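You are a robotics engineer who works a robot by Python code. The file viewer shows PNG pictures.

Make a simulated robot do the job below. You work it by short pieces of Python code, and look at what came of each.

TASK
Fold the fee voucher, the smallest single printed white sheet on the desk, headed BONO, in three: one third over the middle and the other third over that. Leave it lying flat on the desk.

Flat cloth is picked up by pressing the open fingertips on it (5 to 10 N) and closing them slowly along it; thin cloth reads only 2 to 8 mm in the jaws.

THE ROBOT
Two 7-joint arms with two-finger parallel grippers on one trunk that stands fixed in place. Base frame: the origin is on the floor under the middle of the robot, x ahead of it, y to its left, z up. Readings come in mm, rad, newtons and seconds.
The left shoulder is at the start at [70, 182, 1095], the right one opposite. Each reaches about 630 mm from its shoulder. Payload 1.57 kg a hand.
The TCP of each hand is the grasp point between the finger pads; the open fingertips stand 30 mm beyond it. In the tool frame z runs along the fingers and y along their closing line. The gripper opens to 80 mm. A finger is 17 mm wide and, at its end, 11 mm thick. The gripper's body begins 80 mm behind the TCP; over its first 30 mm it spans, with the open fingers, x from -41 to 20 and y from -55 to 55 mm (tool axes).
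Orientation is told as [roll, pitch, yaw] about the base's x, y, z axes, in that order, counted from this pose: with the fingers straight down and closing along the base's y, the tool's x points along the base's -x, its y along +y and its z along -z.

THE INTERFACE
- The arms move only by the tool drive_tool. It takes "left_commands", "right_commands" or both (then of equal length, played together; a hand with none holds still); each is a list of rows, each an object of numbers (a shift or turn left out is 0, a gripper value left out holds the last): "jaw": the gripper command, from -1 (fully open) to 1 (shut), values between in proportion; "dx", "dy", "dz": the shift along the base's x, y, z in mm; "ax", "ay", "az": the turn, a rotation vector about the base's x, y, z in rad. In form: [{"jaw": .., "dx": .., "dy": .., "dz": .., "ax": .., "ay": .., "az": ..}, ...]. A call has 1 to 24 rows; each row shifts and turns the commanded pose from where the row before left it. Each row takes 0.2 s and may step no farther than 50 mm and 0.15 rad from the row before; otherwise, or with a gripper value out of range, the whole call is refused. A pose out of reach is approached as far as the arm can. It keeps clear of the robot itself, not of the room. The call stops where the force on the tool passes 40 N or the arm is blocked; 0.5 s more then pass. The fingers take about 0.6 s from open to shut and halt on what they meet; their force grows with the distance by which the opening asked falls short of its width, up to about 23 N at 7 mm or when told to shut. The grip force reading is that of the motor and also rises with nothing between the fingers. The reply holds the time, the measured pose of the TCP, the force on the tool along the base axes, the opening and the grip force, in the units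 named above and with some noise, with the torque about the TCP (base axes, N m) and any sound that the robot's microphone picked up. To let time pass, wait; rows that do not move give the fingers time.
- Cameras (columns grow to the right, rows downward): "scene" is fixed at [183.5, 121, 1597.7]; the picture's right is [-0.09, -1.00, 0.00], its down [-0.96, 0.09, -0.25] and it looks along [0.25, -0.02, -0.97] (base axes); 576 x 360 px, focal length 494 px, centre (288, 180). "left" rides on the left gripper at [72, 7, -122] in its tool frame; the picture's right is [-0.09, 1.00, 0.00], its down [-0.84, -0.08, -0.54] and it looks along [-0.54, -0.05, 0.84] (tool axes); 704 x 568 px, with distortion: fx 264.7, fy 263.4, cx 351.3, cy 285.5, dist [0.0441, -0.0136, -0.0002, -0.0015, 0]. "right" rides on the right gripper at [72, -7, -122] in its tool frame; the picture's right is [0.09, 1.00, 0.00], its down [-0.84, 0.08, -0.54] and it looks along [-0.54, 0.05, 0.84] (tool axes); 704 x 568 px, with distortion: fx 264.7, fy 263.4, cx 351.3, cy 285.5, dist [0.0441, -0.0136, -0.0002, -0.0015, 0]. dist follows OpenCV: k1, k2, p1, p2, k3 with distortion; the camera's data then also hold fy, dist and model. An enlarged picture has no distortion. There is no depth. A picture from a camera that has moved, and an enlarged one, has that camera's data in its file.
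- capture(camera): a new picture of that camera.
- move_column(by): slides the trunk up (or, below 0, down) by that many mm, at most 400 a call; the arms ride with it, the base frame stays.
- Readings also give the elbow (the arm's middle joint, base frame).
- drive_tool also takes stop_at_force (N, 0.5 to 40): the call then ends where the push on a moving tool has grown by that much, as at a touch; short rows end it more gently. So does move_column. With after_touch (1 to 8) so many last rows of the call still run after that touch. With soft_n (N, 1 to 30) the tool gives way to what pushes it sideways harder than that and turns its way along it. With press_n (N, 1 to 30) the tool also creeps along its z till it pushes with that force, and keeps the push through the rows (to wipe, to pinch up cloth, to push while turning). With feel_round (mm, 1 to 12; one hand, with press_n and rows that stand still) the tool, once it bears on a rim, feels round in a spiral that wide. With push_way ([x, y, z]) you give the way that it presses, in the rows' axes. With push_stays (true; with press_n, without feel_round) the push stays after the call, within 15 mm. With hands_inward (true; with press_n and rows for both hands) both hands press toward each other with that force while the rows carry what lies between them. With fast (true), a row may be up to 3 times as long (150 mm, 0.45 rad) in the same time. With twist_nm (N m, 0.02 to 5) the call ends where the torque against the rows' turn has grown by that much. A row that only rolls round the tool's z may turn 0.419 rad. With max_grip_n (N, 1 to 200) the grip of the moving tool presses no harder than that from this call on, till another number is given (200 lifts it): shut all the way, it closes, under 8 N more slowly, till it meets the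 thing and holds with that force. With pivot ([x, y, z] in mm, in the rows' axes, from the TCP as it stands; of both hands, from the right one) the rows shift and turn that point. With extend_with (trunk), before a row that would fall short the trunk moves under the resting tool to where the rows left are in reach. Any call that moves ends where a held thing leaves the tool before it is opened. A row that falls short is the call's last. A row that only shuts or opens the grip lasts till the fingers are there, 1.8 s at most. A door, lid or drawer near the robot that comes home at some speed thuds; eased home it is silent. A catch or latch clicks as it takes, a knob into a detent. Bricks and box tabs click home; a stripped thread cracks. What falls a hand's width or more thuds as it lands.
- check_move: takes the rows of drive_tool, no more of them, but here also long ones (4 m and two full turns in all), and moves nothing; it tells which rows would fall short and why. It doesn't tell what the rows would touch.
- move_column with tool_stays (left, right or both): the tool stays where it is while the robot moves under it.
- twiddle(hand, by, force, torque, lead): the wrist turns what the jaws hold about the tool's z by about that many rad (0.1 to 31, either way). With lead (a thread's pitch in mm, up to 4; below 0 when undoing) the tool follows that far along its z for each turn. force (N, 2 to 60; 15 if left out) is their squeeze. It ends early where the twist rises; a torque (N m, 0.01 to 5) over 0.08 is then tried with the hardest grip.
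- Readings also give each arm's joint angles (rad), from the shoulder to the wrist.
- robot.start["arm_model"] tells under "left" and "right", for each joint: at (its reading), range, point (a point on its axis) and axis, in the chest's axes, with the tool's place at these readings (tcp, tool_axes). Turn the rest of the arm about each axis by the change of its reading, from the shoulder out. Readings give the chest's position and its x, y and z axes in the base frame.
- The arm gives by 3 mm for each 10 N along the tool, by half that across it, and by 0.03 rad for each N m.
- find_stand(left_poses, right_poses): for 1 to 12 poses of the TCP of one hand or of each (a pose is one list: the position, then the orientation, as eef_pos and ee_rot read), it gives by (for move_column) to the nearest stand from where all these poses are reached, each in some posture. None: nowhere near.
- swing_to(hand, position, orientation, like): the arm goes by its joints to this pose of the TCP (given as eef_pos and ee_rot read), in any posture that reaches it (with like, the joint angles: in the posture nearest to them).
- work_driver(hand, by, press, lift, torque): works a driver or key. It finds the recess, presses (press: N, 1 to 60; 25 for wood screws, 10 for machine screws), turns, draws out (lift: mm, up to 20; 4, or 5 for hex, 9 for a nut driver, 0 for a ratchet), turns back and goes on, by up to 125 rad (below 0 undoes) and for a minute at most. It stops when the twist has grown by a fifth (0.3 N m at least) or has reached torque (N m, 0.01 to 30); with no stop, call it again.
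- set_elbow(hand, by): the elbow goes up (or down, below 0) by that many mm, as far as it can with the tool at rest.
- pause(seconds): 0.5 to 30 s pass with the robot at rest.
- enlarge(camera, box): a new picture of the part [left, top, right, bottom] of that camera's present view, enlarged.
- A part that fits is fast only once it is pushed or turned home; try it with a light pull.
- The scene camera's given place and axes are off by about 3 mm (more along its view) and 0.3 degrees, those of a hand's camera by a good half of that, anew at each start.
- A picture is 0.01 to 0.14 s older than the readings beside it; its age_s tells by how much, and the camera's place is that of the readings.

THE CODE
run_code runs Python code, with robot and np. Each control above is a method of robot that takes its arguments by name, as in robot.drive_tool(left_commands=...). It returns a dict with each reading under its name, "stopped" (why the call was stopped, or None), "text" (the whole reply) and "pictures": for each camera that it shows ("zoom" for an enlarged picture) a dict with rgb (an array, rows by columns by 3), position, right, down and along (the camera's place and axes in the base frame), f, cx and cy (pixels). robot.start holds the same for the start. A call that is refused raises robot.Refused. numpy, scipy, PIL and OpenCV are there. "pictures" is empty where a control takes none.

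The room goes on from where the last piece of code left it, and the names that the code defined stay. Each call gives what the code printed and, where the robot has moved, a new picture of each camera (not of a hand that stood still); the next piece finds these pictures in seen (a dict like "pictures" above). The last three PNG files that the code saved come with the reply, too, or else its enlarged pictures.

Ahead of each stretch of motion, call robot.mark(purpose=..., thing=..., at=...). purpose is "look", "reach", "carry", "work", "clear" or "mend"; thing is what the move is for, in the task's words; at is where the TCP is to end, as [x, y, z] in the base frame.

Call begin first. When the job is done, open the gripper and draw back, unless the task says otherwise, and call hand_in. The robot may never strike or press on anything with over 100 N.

Request:
begin()

```text
The code runs in /workdir/runs/start0.
time_s: 0.0
left_eef_pos: [349.2, 293.7, 1049.8]
left_ee_rot: [-0.001, 0.001, 0.001]
left_wrist_force: [-0.7, -0.1, 0.3]
left_moment: [-0.02, -0.02, 0.0]
left_opening: 80.1
left_gripper_force: 0.1
left_joint angles: [-0.435, 2.293, 0.616, 1.48, 2.208, -1.674, 0.319]
left_elbow: [151.0, 336.8, 1227.2]
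right_eef_pos: [357.6, -56.1, 1050.0]
right_ee_rot: [0.0, -0.001, 0.001]
right_wrist_force: [-0.3, 1.0, -0.3]
right_moment: [-0.01, -0.03, -0.04]
right_opening: 80.0
right_gripper_force: 0.2
right_joint angles: [2.108, 0.295, -1.585, 1.379, -1.086, 1.798, -2.004]
right_elbow: [255.5, -225.3, 1203.7]
trunk travel left (down, up): [-732.0, 208.0]
chest position: [2.4, 0.6, 1094.8]
chest axes: [[1.0, 0.0002, -0.0026], [-0.0002, 1.0, -0.0012], [0.0026, 0.0012, 1.0]]
at 0 s; pictures: scene, right, left
```

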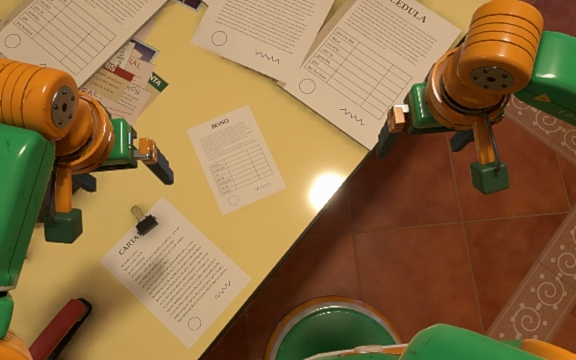

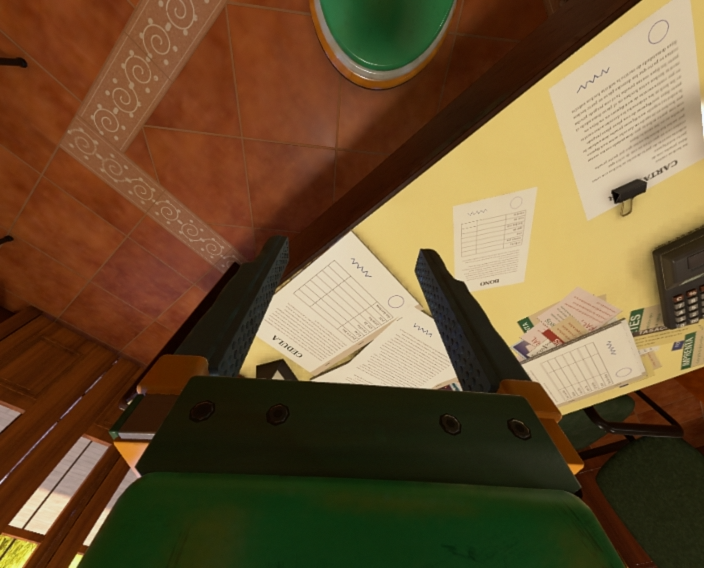

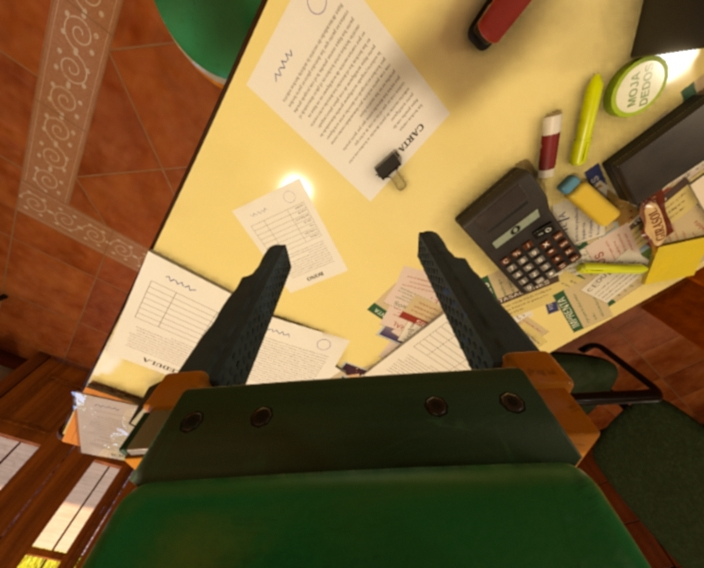

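```python
print(robot.start.keys())
for k,v in robot.start['pictures'].items():
    print(k,{a:b for a,b in v.items() if a!='rgb'})
print(robot.start['arm_model'])
z=robot.enlarge(camera='scene',box=[170,90,310,230])
print(z['text'])
print({a:b for a,b in z['pictures']['zoom'].items() if a!='rgb'}, z['pictures']['zoom']['rgb'].shape)
zs=z['pictures']['zoom']
z=robot.enlarge(camera='right',box=[430,170,570,310]); zr=z['pictures']['zoom']
print({a:b for a,b in zr.items() if a!='rgb'})
z=robot.enlarge(camera='left',box=[220,160,360,300]); zl=z['pictures']['zoom']
print({a:b for a,b in zl.items() if a!='rgb'})
```

```text
dict_keys(['stopped', 'text', 'time_s', 'left_eef_pos', 'left_ee_rot', 'left_wrist_force', 'left_moment', 'left_opening', 'left_gripper_force', 'left_joint angles', 'left_elbow', 'right_eef_pos', 'right_ee_rot', 'right_wrist_force', 'right_moment', 'right_opening', 'right_gripper_force', 'right_joint angles', 'right_elbow', 'trunk travel left (down, up)', 'chest position', 'chest axes', 'pictures', 'arm_model'])
scene {'position': array([ 183.5,  121. , 1597.7]), 'right': array([-0.091 , -0.9958,  0.    ]), 'down': array([-0.963 ,  0.088 , -0.2546]), 'along': array([ 0.2536, -0.0232, -0.967 ]), 'f': 494.5, 'cx': 288.0, 'cy': 180.0, 'age_s': 0.046}
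right {'position': array([ 286.9,  -61.6, 1172.1]), 'right': array([-9.260e-02,  9.957e-01,  3.000e-04]), 'down': array([0.8365, 0.0778, 0.5424]), 'along': array([ 0.54  ,  0.0505, -0.8402]), 'f': 264.7, 'cx': 351.3, 'cy': 285.5, 'fy': 263.4, 'dist': array([ 0.0441, -0.0136, -0.0002, -0.0015,  0.    ]), 'model': 'radial', 'age_s': 0.05}
left {'position': array([ 277.8,  300. , 1171.3]), 'right': array([ 0.0908,  0.9959, -0.0011]), 'down': array([ 0.8369, -0.0757,  0.5421]), 'along': array([ 0.5397, -0.0501, -0.8403]), 'f': 264.7, 'cx': 351.3, 'cy': 285.5, 'fy': 263.4, 'dist': array([ 0.0441, -0.0136, -0.0002, -0.0015,  0.    ]), 'model': 'radial', 'age_s': 0.03}
{'left': {'at': [-0.43424, 2.29249, 0.6161, 1.47969, 2.20802, -1.67325, 0.31992], 'range': [[-1.15192, 2.96706], [-0.40143, 2.56563], [-2.56563, 2.56563], [0.03491, 2.51327], [-2.86234, 2.86234], [-2.00713, 2.00713], [-3.00197, 3.00197]], 'point': [[67.2, 128.5, 0.1], [67.2, 180.7, 0.2], [85.3, 229.9, 39.6], [148.3, 336.0, 132.6], [213.4, 333.3, 152.8], [342.9, 290.6, 167.3], [343.1, 290.6, 112.4]], 'axis': [[0.0, -1.0, -0.0012], [0.9082, 0.0005, -0.4185], [-0.2765, -0.7499, -0.601], [0.2684, 0.5402, -0.7976], [-0.9441, 0.312, -0.1064], [-0.3135, -0.9496, -0.0027], [-0.0047, -0.0013, 1.0]], 'slides': [False, False, False, False, False, False, False], 'tcp': [343.9, 290.8, -42.6], 'tool_axes': [[-1.0, -0.001, -0.0047], [-0.001, 1.0, 0.0012], [0.0047, 0.0013, -1.0]]}, 'right': {'at': [2.10853, 0.29548, -1.58476, 1.37951, -1.08629, 1.79821, -2.00451], 'range': [[-1.15192, 2.96706], [-0.40143, 2.56563], [-2.56563, 2.56563], [0.03491, 2.51327], [-2.86234, 2.86234], [-2.00713, 2.00713], [-3.00197, 3.00197]], 'point': [[67.2, -131.1, -0.2], [67.2, -183.3, -0.2], [121.0, -202.5, 32.0], [252.1, -225.6, 110.3], [295.4, -179.1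, 135.3], [351.4, -58.0, 166.8], [351.6, -57.9, 111.8]], 'axis': [[0.0, -1.0, -0.0012], [0.5144, 0.001, -0.8576], [0.8204, -0.2917, 0.4917], [-0.5108, 0.0123, 0.8596], [0.4081, 0.8835, 0.2299], [-0.9075, 0.4201, -0.0034], [0.005, 0.0027, -1.0]], 'slides': [False, False, False, False, False, False, False], 'tcp': [352.4, -57.4, -43.2], 'tool_axes': [[-1.0, -0.0001, -0.005], [-0.0001, 1.0, 0.0027], [0.005, 0.0027, -1.0]]}}
2.57 times; it has an f, cx and cy of its own
{'position': array([ 183.5,  121. , 1597.7]), 'right': array([-0.091 , -0.9958,  0.    ]), 'down': array([-0.963 ,  0.088 , -0.2546]), 'along': array([ 0.2536, -0.0232, -0.967 ]), 'f': 1271.7, 'cx': 411.4, 'cy': 231.4, 'age_s': 0.046} (360, 576, 3)
{'position': array([ 286.9,  -61.6, 1172.1]), 'right': array([-9.260e-02,  9.957e-01,  3.000e-04]), 'down': array([0.8365, 0.0778, 0.5424]), 'along': array([ 0.54  ,  0.0505, -0.8402]), 'f': 1081.5, 'cx': -245.7, 'cy': 469.3, 'age_s': 0.05}
{'position': array([ 277.8,  300. , 1171.3]), 'right': array([ 0.0908,  0.9959, -0.0011]), 'down': array([ 0.8369, -0.0757,  0.5421]), 'along': array([ 0.5397, -0.0501, -0.8403]), 'f': 1080.3, 'cx': 598.8, 'cy': 510.0, 'age_s': 0.03}
at 0 s; pictures: 002_zoom.png, 003_zoom.png, 004_zoom.png
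```

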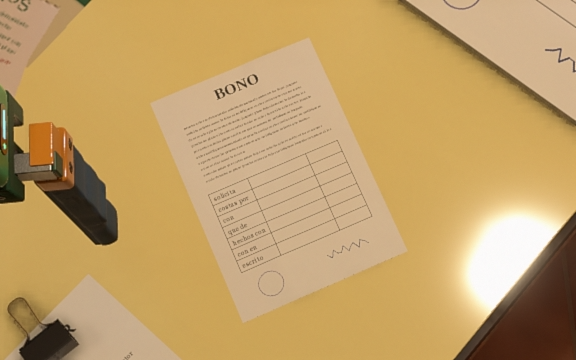

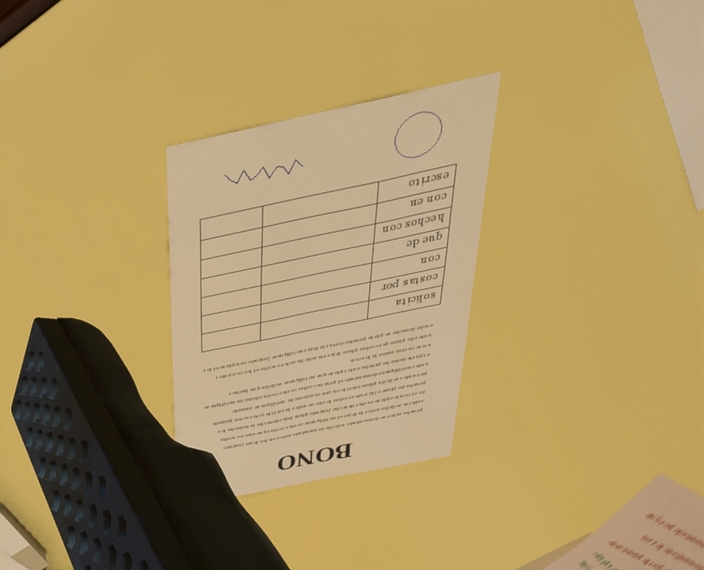

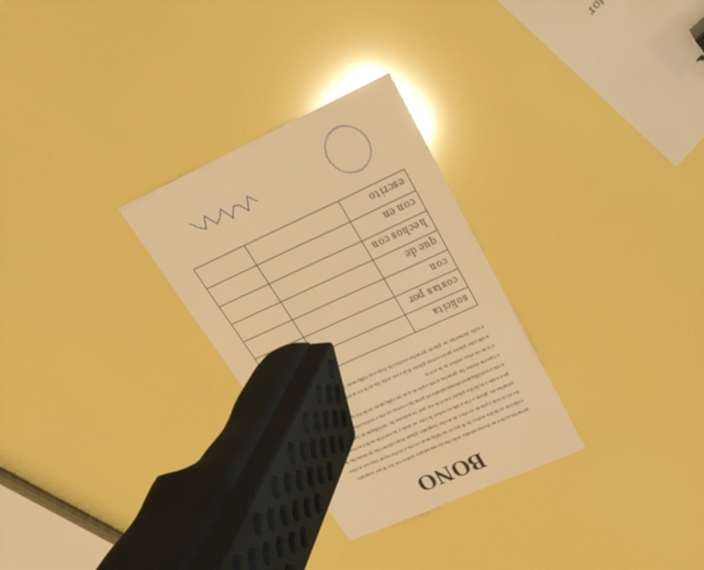

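```python
import cv2
from PIL import Image
def ray(c,uv):
    u,v=uv
    if 'dist' in c and c.get('dist') is not None:
        K=np.array([[c['f'],0,c['cx']],[0,c['fy'],c['cy']],[0,0,1]])
        p=cv2.undistortPoints(np.array([[[u,v]]],float),K,np.array(c['dist']))[0,0]
        x,y=p
    else:
        x=(u-c['cx'])/c['f']; y=(v-c['cy'])/c['f']
    d=c['right']*x+c['down']*y+c['along']
    return np.array(c['position'],float),d/np.linalg.norm(d)
def tri(obs):
    A=np.zeros((3,3));b=np.zeros(3)
    rs=[ray(c,uv) for c,uv in obs]
    for o,d in rs:
        M=np.eye(3)-np.outer(d,d);A+=M;b+=M@o
    p=np.linalg.solve(A,b)
    return p,[round(np.linalg.norm(np.cross(p-o,d)),1) for o,d in rs]
def onz(c,uv,z):
    o,d=ray(c,uv);return o+d*(z-o[2])/d[2]
def proj(c,P):
    q=np.array(P,float)-c['position']
    x=q@c['right']/(q@c['along']);y=q@c['down']/(q@c['along'])
    if 'dist' in c and c.get('dist') is not None:
        k1,k2,p1,p2,k3=c['dist'];r2=x*x+y*y
        s=1+k1*r2+k2*r2*r2
        x,y=x*s+2*p1*x*y+p2*(r2+2*x*x),y*s+p1*(r2+2*y*y)+2*p2*x*y
        return np.array([c['cx']+c['f']*x,c['cy']+c['fy']*y])
    return np.array([c['cx']+c['f']*x,c['cy']+c['f']*y])
np.set_printoptions(precision=2,suppress=True)
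obs={'TL':[(zs,(150,102)),(zr,(451,456)),(zl,(585,447))],
'TR':[(zs,(309,38)),(zl,(351,540))],
'BR':[(zs,(407,252)),(zr,(166,147)),(zl,(119,209))],
'BL':[(zs,(244,322)),(zr,(501,72)),(zl,(388,73))]}
C={}
for k,o in obs.items():
    C[k],e=tri(o);print(k,C[k],e)
for a,b in [('TL','TR'),('TR','BR'),('BR','BL'),('BL','TL')]:
    print(a,b,np.linalg.norm(C[a]-C[b]),np.degrees(np.arctan2(*(C[b]-C[a])[1::-1])))
S0=robot.start['pictures']
for k in S0: Image.fromarray(S0[k]['rgb']).resize((S0[k]['rgb'].shape[1]*2,S0[k]['rgb'].shape[0]*2),Image.LANCZOS).save(f's_{k}.png')
```

```text
TL [512.16 273.28 760.81] [np.float64(1.2), np.float64(2.7), np.float64(3.4)]
TR [550.75 159.83 758.  ] [np.float64(1.3), np.float64(1.3)]
BR [389.45 104.96 761.3 ] [np.float64(0.7), np.float64(2.1), np.float64(1.5)]
BL [350.8  217.6  762.69] [np.float64(0.4), np.float64(2.6), np.float64(2.2)]
TL TR 119.86813563331873 -71.21343387881187
TR BR 170.4039996191096 -161.21276847381236
BR BL 119.0993263158582 108.93968172960078
BL TL 170.7021883608703 19.03706911187251
at 0 s; pictures: s_scene.png, s_right.png, s_left.png
```

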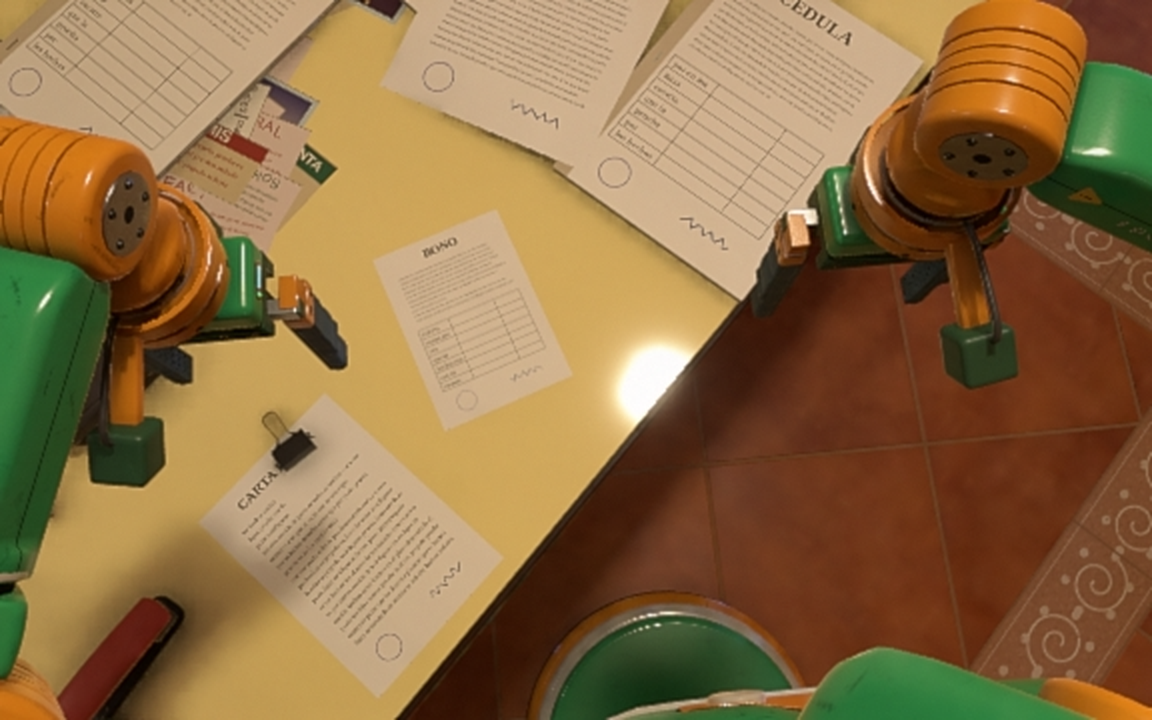

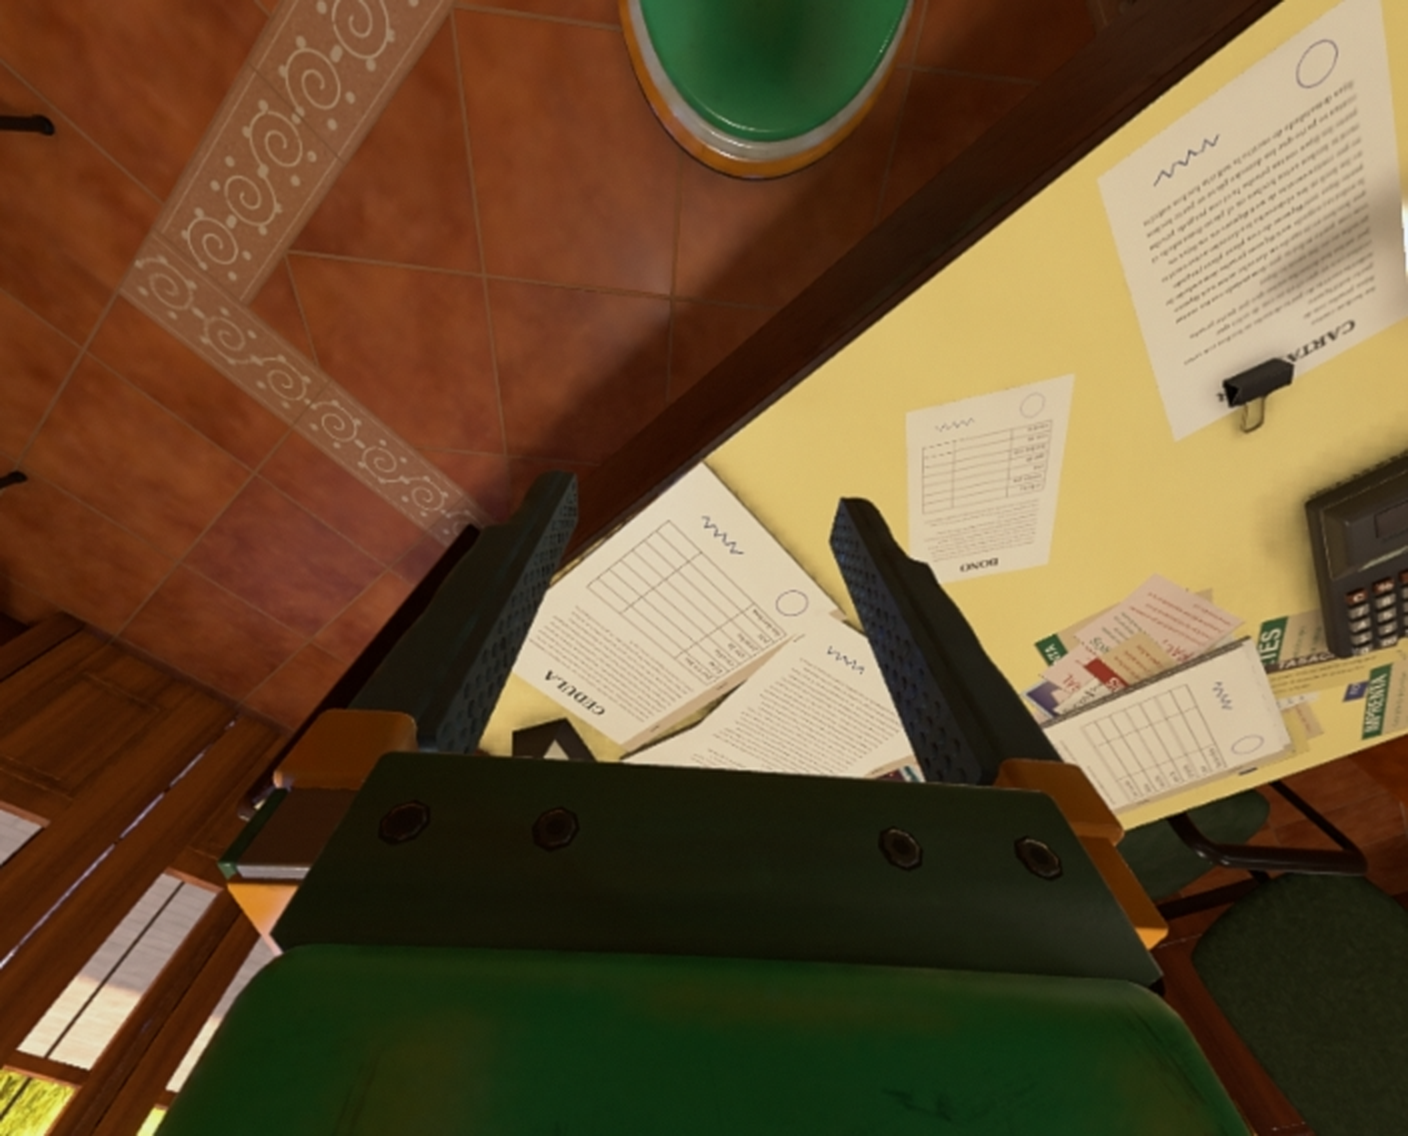

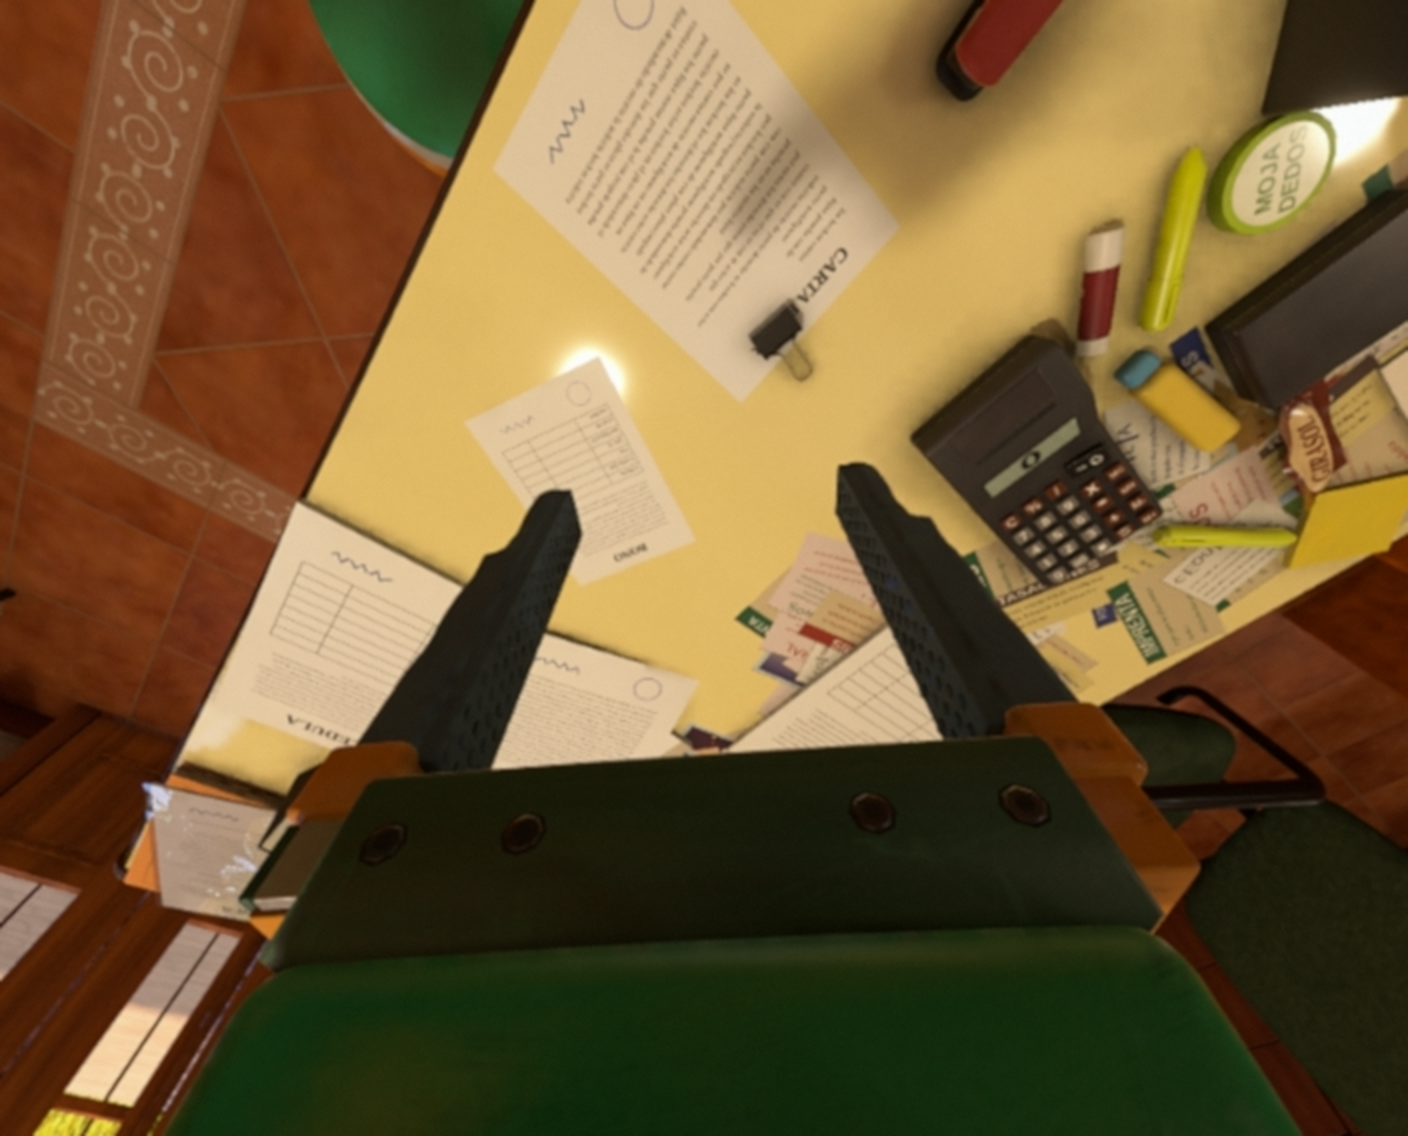

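```python
ZD=760.5
sc=S0['scene']
z1=robot.enlarge(camera='scene',box=[310,120,406,180])['pictures']['zoom']
z2=robot.enlarge(camera='scene',box=[205,250,301,310])['pictures']['zoom']
z3=robot.enlarge(camera='right',box=[440,170,557,264])['pictures']['zoom']
for name,uv in dict(e1=(370,151),e2=(198,359),carta_c=(251,279),carta_t=(163,197),ced=(278,83),ced2=(191,43),clip=(146,223)).items():
    print(name,onz(sc,uv,ZD))
for uv in [(152,248),(260,0)]: print('L',onz(S0['left'],uv,ZD))
for uv in [(353,231),(642,0)]: print('R',onz(S0['right'],uv,ZD))
```

```text
e1 [442.89 -49.14 760.5 ]
e2 [121.51 271.1  760.5 ]
carta_c [239.11 177.69 760.5 ]
carta_t [392.42 319.67 760.5 ]
ced [589.15 102.45 760.5 ]
ced2 [686.16 258.99 760.5 ]
clip [349.39 349.87 760.5 ]
L [437.88 -46.62 760.5 ]
L [170.75 212.15 760.5 ]
R [445.39 -43.93 760.5 ]
R [158.21 240.45 760.5 ]
at 0 s; pictures: 005_zoom.png, 006_zoom.png, 007_zoom.png
```

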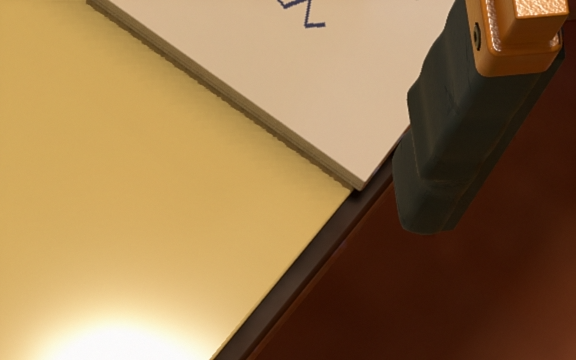

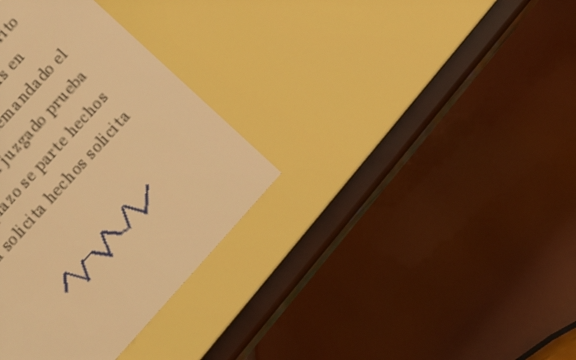

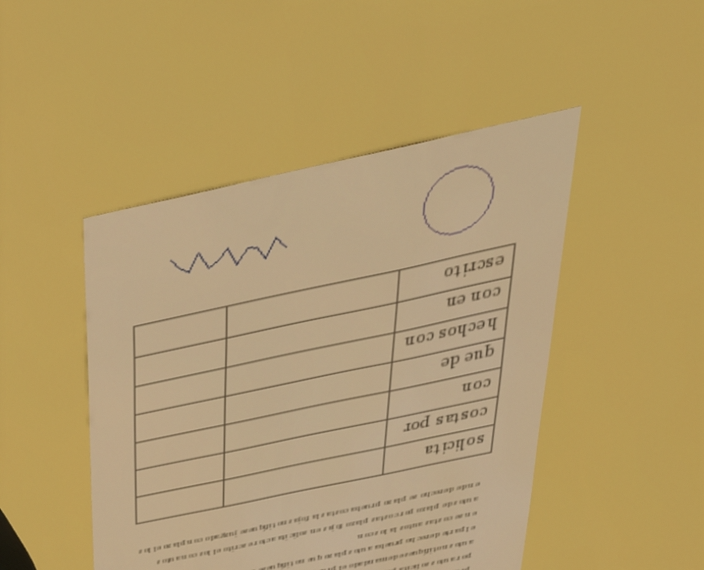

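```python
def gam(im,g=0.5): return (255*(im/255.)**g).astype(np.uint8)
z4=robot.enlarge(camera='left',box=[120,160,237,254])['pictures']['zoom']
z5=robot.enlarge(camera='right',box=[330,140,447,234])['pictures']['zoom']
z6=robot.enlarge(camera='right',box=[440,40,557,134])['pictures']['zoom']
for i,z in enumerate([z4,z5,z6]): Image.fromarray(gam(z['rgb'])).save(f'e{i}.png')
```

```text
at 0 s; pictures: e0.png, e1.png, e2.png
```

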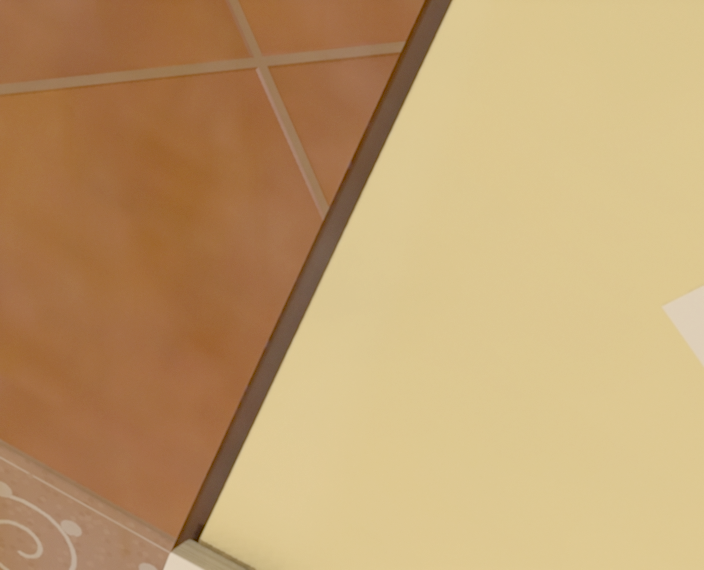

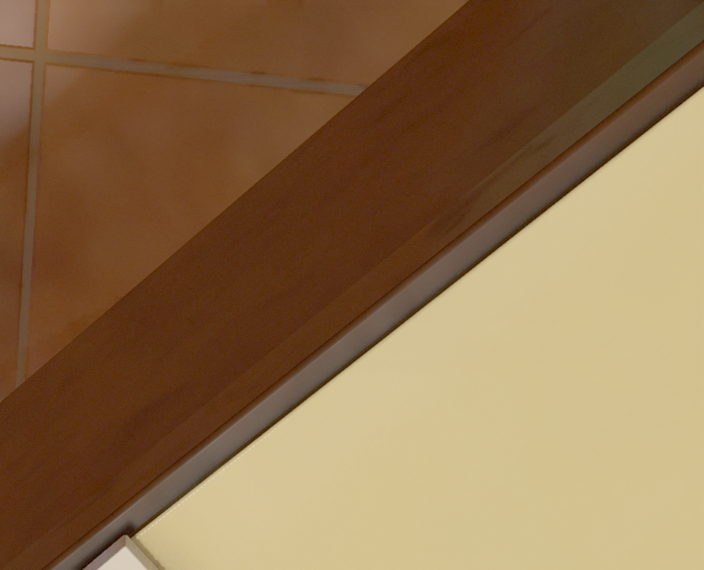

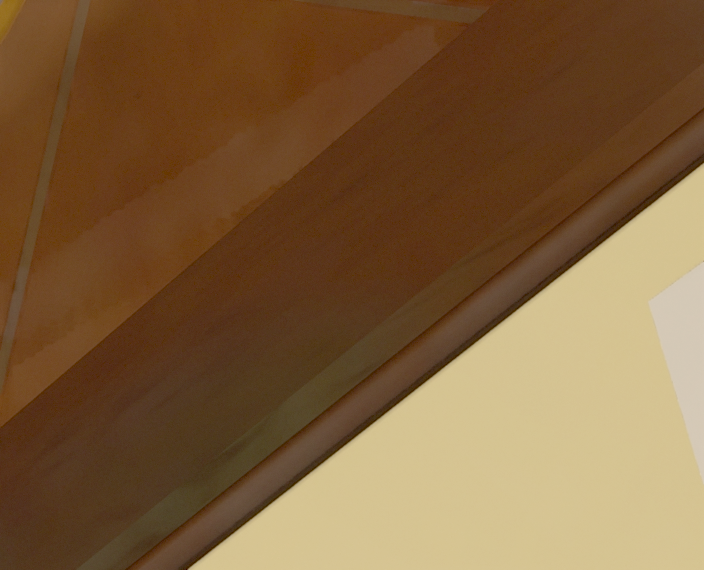

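```python
for nm,c,pts in [('Lyellow',z4,[(452,0),(200,538)]),('Lrim',z4,[(425,0),(174,543)]),('Ryellow',z5,[(135,536),(704,86)]),('Ryellow2',z6,[(187,569),(704,162)]),('Rrim',z6,[(128,569),(704,108)]),('Sy',z1,[(353,190),(213,359)]),('Sy2',z2,[(497,0),(200,359)]),('Srim',z2,[(524,0),(226,359)])]:
    P=[onz(c,p,ZD) for p in pts]
    print(nm,P,[round((p[0]+p[1])/2**.5,1) for p in P],[round((p[0]-p[1])/2**.5,1) for p in P])
from scipy.spatial.transform import Rotation as Rot
R0=np.diag([-1.,1,-1])
def Rof(rpy): return Rot.from_euler('xyz',rpy).as_matrix()@R0
def rpyof(R): return Rot.from_matrix(R@R0.T).as_euler('xyz')
AM=robot.start['arm_model']
def fk(hand,q,chest=np.array([2.4,0.6,1094.8]),full=False):
    m=AM[hand];T=np.eye(4);pts=[];axs=[]
    for i in range(7):
        a=np.array(m['axis'][i]);a=a/np.linalg.norm(a);p=np.array(m['point'][i])
        pts.append(T[:3,:3]@p+T[:3,3]+chest);axs.append(T[:3,:3]@a)
        R=Rot.from_rotvec(a*(q[i]-m['at'][i])).as_matrix()
        M=np.eye(4);M[:3,:3]=R;M[:3,3]=p-R@p;T=T@M
    P=T[:3,:3]@np.array(m['tcp'])+T[:3,3]+chest
    R=T[:3,:3]@np.array(m['tool_axes']).T
    return (P,R,np.array(pts),np.array(axs)) if full else (P,R)
print(fk('right',robot.start['right_joint angles'],full=True))
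import inspect
print([m for m in dir(robot) if not m.startswith('_')])
```

```text
Lyellow [array([313.65,  79.47, 760.5 ]), array([439.67, -45.32, 760.5 ])] [np.float64(278.0), np.float64(278.8)] [np.float64(165.6), np.float64(342.9)]
Lrim [array([313.08,  73.22, 760.5 ]), array([440.48, -53.28, 760.5 ])] [np.float64(273.2), np.float64(273.8)] [np.float64(169.6), np.float64(349.1)]
Ryellow [array([442.55, -45.19, 760.5 ]), array([321.58,  75.89, 760.5 ])] [np.float64(281.0), np.float64(281.1)] [np.float64(344.9), np.float64(173.7)]
Ryellow2 [array([298.25,  99.32, 760.5 ]), array([220.45, 177.61, 760.5 ])] [np.float64(281.1), np.float64(281.5)] [np.float64(140.7), np.float64(30.3)]
Rrim [array([299.46,  86.36, 760.5 ]), array([212.58, 173.48, 760.5 ])] [np.float64(272.8), np.float64(273.0)] [np.float64(150.7), np.float64(27.6)]
Sy [array([441.84, -46.9 , 760.5 ]), array([394.2 ,   0.64, 760.5 ])] [np.float64(279.3), np.float64(279.2)] [np.float64(345.6), np.float64(278.3)]
Sy2 [array([281.43, 112.31, 760.5 ]), array([191.54, 201.91, 760.5 ])] [np.float64(278.4), np.float64(278.2)] [np.float64(119.6), np.float64(-7.3)]
Srim [array([280.74, 104.75, 760.5 ]), array([190.89, 194.84, 760.5 ])] [np.float64(272.6), np.float64(272.8)] [np.float64(124.4), np.float64(-2.8)]
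(array([ 354.78,  -56.67, 1051.42]), array([[-1.,  0.,  0.],
       [ 0.,  1.,  0.],
       [-0.,  0., -1.]]), array([[  69.6 , -130.5 , 1094.6 ],
       [  69.6 , -182.7 , 1094.6 ],
       [ 123.42, -201.87, 1126.78],
       [ 254.58, -224.9 , 1205.01],
       [ 297.9 , -178.4 , 1229.97],
       [ 353.94,  -57.3 , 1261.42],
       [ 354.09,  -57.19, 1206.42]]), array([[ 0.  , -1.  , -0.  ],
       [ 0.51,  0.  , -0.86],
       [ 0.82, -0.29,  0.49],
       [-0.51,  0.01,  0.86],
       [ 0.41,  0.88,  0.23],
       [-0.91,  0.42, -0.  ],
       [ 0.  ,  0.  , -1.  ]]))
['Refused', 'start']
at 0 s; pictures: none, as the robot has not moved
```

```python
U=np.array([1,-1,0])/2**.5; N=np.array([1,1,0])/2**.5; Z=np.array([0,0,1.])
def W(u,n,z): return U*u+N*n+Z*z
def D(p): p=np.array(p,float); return np.array([p@U,p@N,p[2]])
def rv(v): return Rot.from_rotvec(v).as_matrix()
def Rside(phi,tilt=0,yaw=0):
    # tool z along +n; camera side (tool x): phi=0 up, +90deg -> +u
    x=Z; z=N; y=np.cross(z,x); R=np.stack([x,y,z],1)
    return rv(Z*yaw)@rv(-U*tilt)@rv(N*phi)@R
print(Rside(np.pi/2)[:,0],U, Rside(0,0.3)[:,2])
def rows_from(p0,Rs0,poses):
    rows=[];p=np.array(p0,float);R=Rs0
    for ps in poses:
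        q,Rn=ps[0],ps[1]
        d=np.array(q)-p;a=Rot.from_matrix(Rn@R.T).as_rotvec()
        r=dict(dx=float(d[0]),dy=float(d[1]),dz=float(d[2]),ax=float(a[0]),ay=float(a[1]),az=float(a[2]))
        if len(ps)>2 and ps[2] is not None: r['jaw']=float(ps[2])
        rows.append(r);p=np.array(q,float);R=Rn
    return rows
st=robot.start
pR,RR=np.array(st['right_eef_pos']),Rof(st['right_ee_rot'])
pL,RL=np.array(st['left_eef_pos']),Rof(st['left_ee_rot'])
print(D(pR),D(pL))
h=np.pi/2
uc=220
for name,ph0 in [('above',-h),('below',h)]:
    poses=[(W(uc-76,200,900),Rside(ph0,0.8)),(W(uc-76,200,761),Rside(ph0)),(W(uc-76,241,761),Rside(ph0)),(W(uc-28,241,809),Rside(ph0+h)),(W(uc+20,241,775),Rside(ph0+2*h)),
       (W(uc+76,241,761),Rside(ph0+2*h)),(W(uc+28,241,809),Rside(ph0+h)),(W(uc-20,241,775),Rside(ph0))]
    try:
        r=robot.check_move(right_commands=rows_from(pR,RR,poses));print(name,r)
    except Exception as e: print(name,e)
for name,ph0 in [('top first above',h),('top first below',-h)]:
    poses=[(W(uc+76,200,900),Rside(ph0,0.8)),(W(uc+76,200,761),Rside(ph0)),(W(uc+76,241,761),Rside(ph0)),(W(uc+28,241,809),Rside(ph0-h)),(W(uc-20,241,775),Rside(ph0-2*h)),
       (W(uc-76,241,761),Rside(ph0-2*h)),(W(uc-28,241,809),Rside(ph0-h)),(W(uc+20,241,775),Rside(ph0))]
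    try:
        r=robot.check_move(right_commands=rows_from(pR,RR,poses));print(name,r)
    except Exception as e: print(name,e)
```

```text
[ 0.71 -0.71  0.  ] [ 0.71 -0.71  0.  ] [ 0.68  0.68 -0.3 ]
[ 292.53  213.19 1050.  ] [  39.24  454.6  1049.8 ]
above {'stopped': None, 'text': 'right hand would fall short: row 1, 2, 3, 4 (row 1: joint 4 at its end (1 is at the shoulder); short by 58.0 mm and 0.297 rad; another posture of the arm reaches the last pose; with extend_with the robot looks for a place from which the rows are in reach)', 'right hand would fall short': 'row 1, 2, 3, 4 (row 1: joint 4 at its end (1 is at the shoulder); short by 58.0 mm and 0.297 rad; another posture of the arm reaches the last pose; with extend_with the robot looks for a place from which the rows are in reach)', 'pictures': {}}
below {'stopped': None, 'text': 'right hand would fall short: row 1, 2, 3, 4, 5, 6, 7, 8 (row 1: joint 4 at its end (1 is at the shoulder); short by 58.0 mm and 0.681 rad; another posture of the arm reaches the last pose; with extend_with the robot looks for a place from which the rows are in reach)', 'right hand would fall short': 'row 1, 2, 3, 4, 5, 6, 7, 8 (row 1: joint 4 at its end (1 is at the shoulder); short by 58.0 mm and 0.681 rad; another posture of the arm reaches the last pose; with extend_with the robot looks for a place from which the rows are in reach)', 'pictures': {}}
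top first above {'stopped': None, 'text': 'right hand would fall short: row 1, 2, 3, 4, 5, 6, 7, 8 (row 1: joint 3, 4, 7 at its end (1 is at the shoulder); short by 6.0 mm and 0.105 rad; another posture of the arm reaches the last pose; with extend_with the robot looks for a place from which the rows are in reach)', 'right hand would fall short': 'row 1, 2, 3, 4, 5, 6, 7, 8 (row 1: joint 3, 4, 7 at its end (1 is at the shoulder); short by 6.0 mm and 0.105 rad; another posture of the arm reaches the last pose; with extend_with the robot looks for a place from which the rows are in reach)', 'pictures': {}}
top first below {'stopped': None, 'text': 'right hand would fall short: row 4, 5, 6, 7, 8 (row 4: joint 5, 7 at its end (1 is at the shoulder); short by 5.0 mm and 0.105 rad; another posture of the arm reaches the last pose; with extend_with the robot looks for a place from which the rows are in reach)', 'right hand would fall short': 'row 4, 5, 6, 7, 8 (row 4: joint 5, 7 at its end (1 is at the shoulder); short by 5.0 mm and 0.105 rad; another posture of the arm reaches the last pose; with extend_with the robot looks for a place from which the rows are in reach)', 'pictures': {}}
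at 0 s; pictures: scene
```

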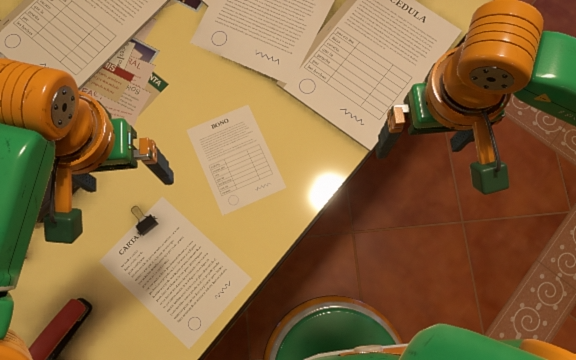

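```python
from scipy.optimize import least_squares
def ik(hand,P,R,q0,chest=np.array([2.4,0.6,1094.8]),w=0.5):
    rg=np.array(AM[hand]['range'])
    def f(q):
        p,r=fk(hand,q,chest)
        return np.r_[p-P,200*Rot.from_matrix(r@R.T).as_rotvec(),w*(q-q0)]
    s=least_squares(f,np.clip(q0,rg[:,0]+.051,rg[:,1]-.051),bounds=(rg[:,0]+.05,rg[:,1]-.05))
    return s.x,np.linalg.norm(s.fun[:6])
def chk(**k):
    try: return robot.check_move(**k)['text']
    except Exception as e: return 'EXC '+str(e)
for uc in (220,235):
  ph0=-h
  poses=[(W(uc,220,850),Rside(ph0*1.3,0.8)),(W(uc-76,205,761),Rside(ph0)),(W(uc-76,241,761),Rside(ph0)),(W(uc-28,241,809),Rside(ph0+h)),(W(uc+20,241,775),Rside(ph0+2*h)),
       (W(uc+76,241,761),Rside(ph0+2*h)),(W(uc+28,241,809),Rside(ph0+h)),(W(uc-20,241,775),Rside(ph0))]
  print(chk(right_commands=rows_from(pR,RR,poses)))
  print(chk(right_commands=rows_from(pR,RR,poses[1:])))
  q=np.array(st['right_joint angles'])
  for P,R in poses:
    q,e=ik('right',P,R,q);print(q,round(e,1),fk('right',q,full=True)[2][[3,5]].ravel())
print(robot.find_stand(right_poses=[list(map(float,np.r_[P,rpyof(R)])) for P,R in poses[1:]])['text'])
```

```text
right hand would fall short: row 2, 3 (row 2: joint 5 at its end (1 is at the shoulder); short by 116.0 mm and 0.908 rad; another posture of the arm reaches the last pose; with extend_with the robot looks for a place from which the rows are in reach)
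right hand would fall short: row 1 (row 1: joint 4 at its end (1 is at the shoulder); short by 175.0 mm and 0.925 rad; another posture of the arm reaches the last pose; with extend_with the robot looks for a place from which the rows are in reach)
[ 1.    0.7  -1.6   2.45 -2.8   1.22 -1.  ] 0.0 [ 222.83 -305.66  996.56  207.66 -103.44 1000.65]
[-0.31  0.35 -0.94  1.46 -2.79 -0.62 -1.92] 0.0 [  17.68 -240.35  889.15   98.32 -105.4   760.98]
[-0.22  0.24 -0.95  1.37 -2.79 -0.56 -1.92] 0.0 [  35.17 -217.75  880.55  123.77  -79.94  760.97]
[-0.06  0.52 -1.09  1.73 -2.18 -0.45 -0.72] 0.0 [  69.05 -274.68  895.19  157.68 -113.85  809.05]
[ 0.27  0.59 -1.43  1.45 -2.08 -0.72  1.07] 0.0 [ 124.88 -285.32  908.49  191.69 -147.86  775.13]
[ 0.42  0.59 -1.51  1.22 -2.18 -0.82  1.38] 0.0 [ 149.52 -286.32  918.26  231.28 -187.45  761.15]
[-0.11  0.53 -0.8   1.68 -2.81 -0.35 -0.03] 0.0 [  65.   -279.3   897.44  197.26 -153.43  809.09]
[-0.15  0.38 -0.88  1.49 -2.81 -0.48 -1.75] 0.0 [  52.2  -248.11  885.68  163.37 -119.53  774.99]
right hand would fall short: row 2 (row 2: joint 5 at its end (1 is at the shoulder); short by 114.0 mm and 0.89 rad; another posture of the arm reaches the last pose; with extend_with the robot looks for a place from which the rows are in reach)
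right hand would fall short: row 1 (row 1: joint 4 at its end (1 is at the shoulder); short by 166.0 mm and 0.89 rad; another posture of the arm reaches the last pose; with extend_with the robot looks for a place from which the rows are in reach)
[ 1.01  0.76 -1.57  2.43 -2.76  1.15 -1.05] 0.0 [ 216.62 -316.87 1001.89  218.27 -114.05 1000.65]
[-0.27  0.4  -0.96  1.47 -2.74 -0.62 -1.91] 0.0 [  27.05 -249.59  889.8   108.93 -116.    760.98]
[-0.18  0.29 -0.97  1.38 -2.73 -0.56 -1.91] 0.0 [  44.38 -227.06  881.    134.38  -90.54  760.97]
[-0.    0.57 -1.12  1.72 -2.15 -0.46 -0.68] 0.0 [  79.38 -282.81  899.39  168.29 -124.45  809.06]
[ 0.32  0.61 -1.46  1.43 -2.08 -0.74  1.13] 0.0 [ 132.56 -289.52  913.36  202.3  -158.46  775.14]
[ 0.46  0.6  -1.54  1.16 -2.19 -0.85  1.44] 0.0 [ 156.4  -287.18  922.06  241.88 -198.05  761.15]
[-0.06  0.56 -0.81  1.65 -2.81 -0.36  0.02] 0.0 [  73.47 -285.37  900.51  207.87 -164.03  809.1 ]
[-0.12  0.41 -0.88  1.48 -2.81 -0.48 -1.7 ] 0.0 [  59.69 -254.5   887.3   173.97 -130.14  774.99]
solution.py:74: UserWarning: Gimbal lock detected. Setting third angle to zero since it is not possible to uniquely determine all angles.
by: -100.0
at 0 s; pictures: scene
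```

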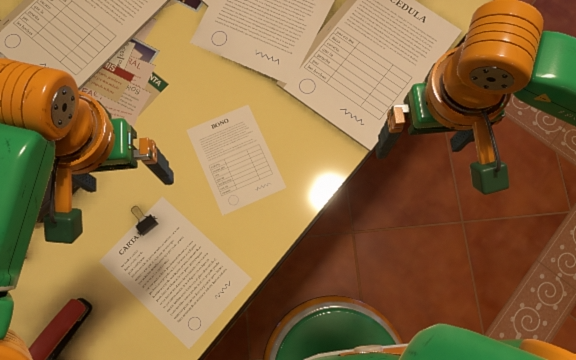

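```python
import warnings; warnings.filterwarnings('ignore')
q0=np.array(st['right_joint angles'])
uc=215
for name,P,R,seed in [('top B',W(uc+75,195,765),Rside(-h),[0.4,0.7,-1.5,1.3,0.9,0.8,1.4]),
                      ('top A',W(uc+75,195,765),Rside(h),[0.4,0.7,-1.5,1.3,-2.2,-0.8,1.4]),
                      ('bot A',W(uc-75,195,765),Rside(-h),[0.2,0.6,-1.5,1.3,-2.0,-0.8,-1.9]),
                      ('bot B',W(uc-75,195,765),Rside(h),[0.2,0.6,-1.5,1.3,1.1,0.8,-1.9])]:
    q,e=ik('right',P,R,np.array(seed));print(name,q,e)
    for t in np.linspace(0,1,7):
        p,r=fk('right',q0+(q-q0)*t);print('   tip',D(p+30*r[:,2]),'z',D(r[:,2]),'x',D(r[:,0]))
```

```text
top B [ 0.31  0.75 -1.48  1.37  0.93  0.87  1.34] 0.0004343166968765744
   tip [ 290.97  210.94 1021.42] z [ 0.  0. -1.] x [-0.71 -0.71 -0.  ]
   tip [203.23 198.79 979.71] z [-0.57 -0.1  -0.82] x [-0.8  -0.14  0.58]
   tip [145.77 202.07 992.75] z [-0.93 -0.06 -0.35] x [-0.32  0.6   0.73]
   tip [ 144.59  230.58 1013.22] z [-0.97  0.18  0.15] x [0.19 0.98 0.09]
   tip [192.39 267.02 990.51] z [-0.72  0.54  0.43] x [ 0.06  0.67 -0.74]
   tip [254.68 276.08 901.6 ] z [-0.33  0.87  0.37] x [-0.61  0.1  -0.79]
   tip [290. 225. 765.] z [-0.  1.  0.] x [-1. -0. -0.]
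top A [ 0.31  0.75 -1.5   1.37 -2.2  -0.88  1.33] 0.0003882385605256522
   tip [ 290.97  210.94 1021.42] z [ 0.  0. -1.] x [-0.71 -0.71 -0.  ]
   tip [299.46 297.53 950.89] z [-0.17  0.31 -0.94] x [-0.98 -0.13  0.13]
   tip [318.79 354.9  888.68] z [-0.21  0.58 -0.79] x [-0.77  0.4   0.5 ]
   tip [339.32 374.1  832.78] z [-0.16  0.78 -0.61] x [-0.21  0.57  0.79]
   tip [346.45 354.49 788.12] z [-0.08  0.91 -0.41] x [0.4  0.41 0.82]
   tip [330.   302.12 763.02] z [-0.02  0.98 -0.21] x [0.84 0.13 0.53]
   tip [290. 225. 765.] z [-0.  1.  0.] x [1. 0. 0.]
bot A [ 0.    0.5  -1.5   1.5  -2.09 -0.86 -2.36] 0.0016583307617147982
   tip [ 290.97  210.94 1021.42] z [ 0.  0. -1.] x [-0.71 -0.71 -0.  ]
   tip [270.49 291.3  930.88] z [-0.23  0.25 -0.94] x [-0.72 -0.7  -0.01]
   tip [243.84 343.18 854.36] z [-0.37  0.48 -0.79] x [-0.76 -0.65 -0.04]
   tip [215.25 362.1  795.57] z [-0.41  0.69 -0.59] x [-0.83 -0.55 -0.06]
   tip [186.77 346.74 758.78] z [-0.35  0.85 -0.38] x [-0.91 -0.41 -0.07]
   tip [160.57 299.32 747.98] z [-0.21  0.96 -0.17] x [-0.97 -0.22 -0.05]
   tip [140. 225. 765.] z [-0.  1.  0.] x [-1. -0. -0.]
bot B [-0.01  0.5  -1.48  1.5   1.03  0.85 -2.35] 0.00171878728943547
   tip [ 290.97  210.94 1021.42] z [ 0.  0. -1.] x [-0.71 -0.71 -0.  ]
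   tip [181.83 189.55 969.12] z [-0.6  -0.18 -0.78] x [-0.49 -0.69  0.53]
   tip [104.39 181.55 988.69] z [-0.95 -0.19 -0.23] x [-0.1  -0.52  0.85]
   tip [  89.4   208.36 1021.1 ] z [-0.94  0.05  0.35] x [ 0.32 -0.29  0.9 ]
   tip [ 122.69  253.08 1001.35] z [-0.62  0.46  0.63] x [ 0.68 -0.09  0.73]
   tip [156.15 271.9  904.62] z [-0.23  0.85  0.48] x [0.92 0.02 0.4 ]
   tip [140. 225. 765.] z [-0.  1.  0.] x [1. 0. 0.]
at 0 s; pictures: none, as the robot has not moved
```

```python
last=dict(robot.start)
def upd(r):
    global last
    last.update({k:v for k,v in r.items() if k!='pictures'})
    return r
def pose(hand): return np.array(last[hand+'_eef_pos'],float),Rof(last[hand+'_ee_rot'])
def show(r=None,hands=('left','right')):
    if r is not None: print('stopped:',r['stopped'],'t',r.get('time_s'))
    for hd in hands:
        p,R=pose(hd)
        print(hd,'tcp',D(p),'tip',D(p+30*R[:,2]),'rot',last[hd+'_ee_rot'],'F',D(last[hd+'_wrist_force']),'M',D(last[hd+'_moment']),'open',last[hd+'_opening'],last[hd+'_gripper_force'],'q',np.array(last[hd+'_joint angles']))
P=W(290,188,785);R=Rside(-h)
q,e=ik('right',P,R,np.array([0.4,0.7,-1.5,1.3,0.9,0.8,1.4]));print(q,e,rpyof(R))
for t in np.linspace(0.7,1,7):
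    p,r=fk('right',q0+(q-q0)*t);print('   tips',D(p+30*r[:,2]+51*r[:,1]),D(p+30*r[:,2]-51*r[:,1]))
robot.mark(purpose='reach',thing='fee voucher',at=P.tolist())
r=upd(robot.swing_to(hand='right',position=P.tolist(),orientation=rpyof(R).tolist(),like=q.tolist()))
print(r['text']);show(r)
```

```text
[ 0.29  0.84 -1.46  1.53  0.96  0.82  1.27] 0.0012633279196457424 [ 1.57  0.   -0.79]
   tips [166.6  234.52 975.8 ] [ 245.69  288.79 1010.47]
   tips [183.92 238.07 968.64] [267.99 295.77 971.65]
   tips [204.28 240.97 955.8 ] [285.51 295.29 926.56]
   tips [226.61 241.93 936.3 ] [296.92 286.92 877.68]
   tips [249.49 239.46 909.64] [301.47 270.77 827.65]
   tips [271.23 231.97 875.94] [299.02 247.45 779.02]
   tips [290. 218. 836.] [290. 218. 734.]
time_s: 3.8
left_eef_pos: [349.2, 293.3, 1049.5]
left_ee_rot: [-0.001, 0.002, 0.001]
left_wrist_force: [0.0, 0.1, 0.3]
left_moment: [0.03, 0.0, 0.0]
left_opening: 80.1
left_gripper_force: 0.1
left_joint angles: [-0.44, 2.295, 0.616, 1.473, 2.208, -1.672, 0.316]
left_elbow: [150.1, 336.5, 1223.4]
right_eef_pos: [339.3, -73.0, 785.5]
right_ee_rot: [1.572, 0.0, -0.782]
right_wrist_force: [0.6, 0.4, 0.0]
right_moment: [0.0, -0.02, -0.01]
right_opening: 80.0
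right_gripper_force: 0.2
right_joint angles: [0.311, 0.845, -1.485, 1.527, 0.97, 0.84, 1.276]
right_elbow: [122.3, -330.3, 940.8]
trunk travel left (down, up): [-732.0, 208.0]
chest position: [2.0, 0.0, 1095.0]
chest axes: [[1.0, 0.0, -0.0017], [0.0, 1.0, -0.0005], [0.0017, 0.0005, 1.0]]
stopped: None t 3.8
left tcp [  39.53  454.32 1049.5 ] tip [  39.51  454.25 1019.5 ] rot [-0.001, 0.002, 0.001] F [-0.07  0.07  0.3 ] M [0.02 0.02 0.  ] open 80.1 0.1 q [-0.44  2.29  0.62  1.47  2.21 -1.67  0.32]
right tcp [291.54 188.3  785.5 ] tip [291.44 218.3  785.54] rot [1.572, 0.0, -0.782] F [0.14 0.71 0.  ] M [ 0.01 -0.01 -0.01] open 80.0 0.2 q [ 0.31  0.84 -1.49  1.53  0.97  0.84  1.28]
at 4 s; pictures: scene, right
```

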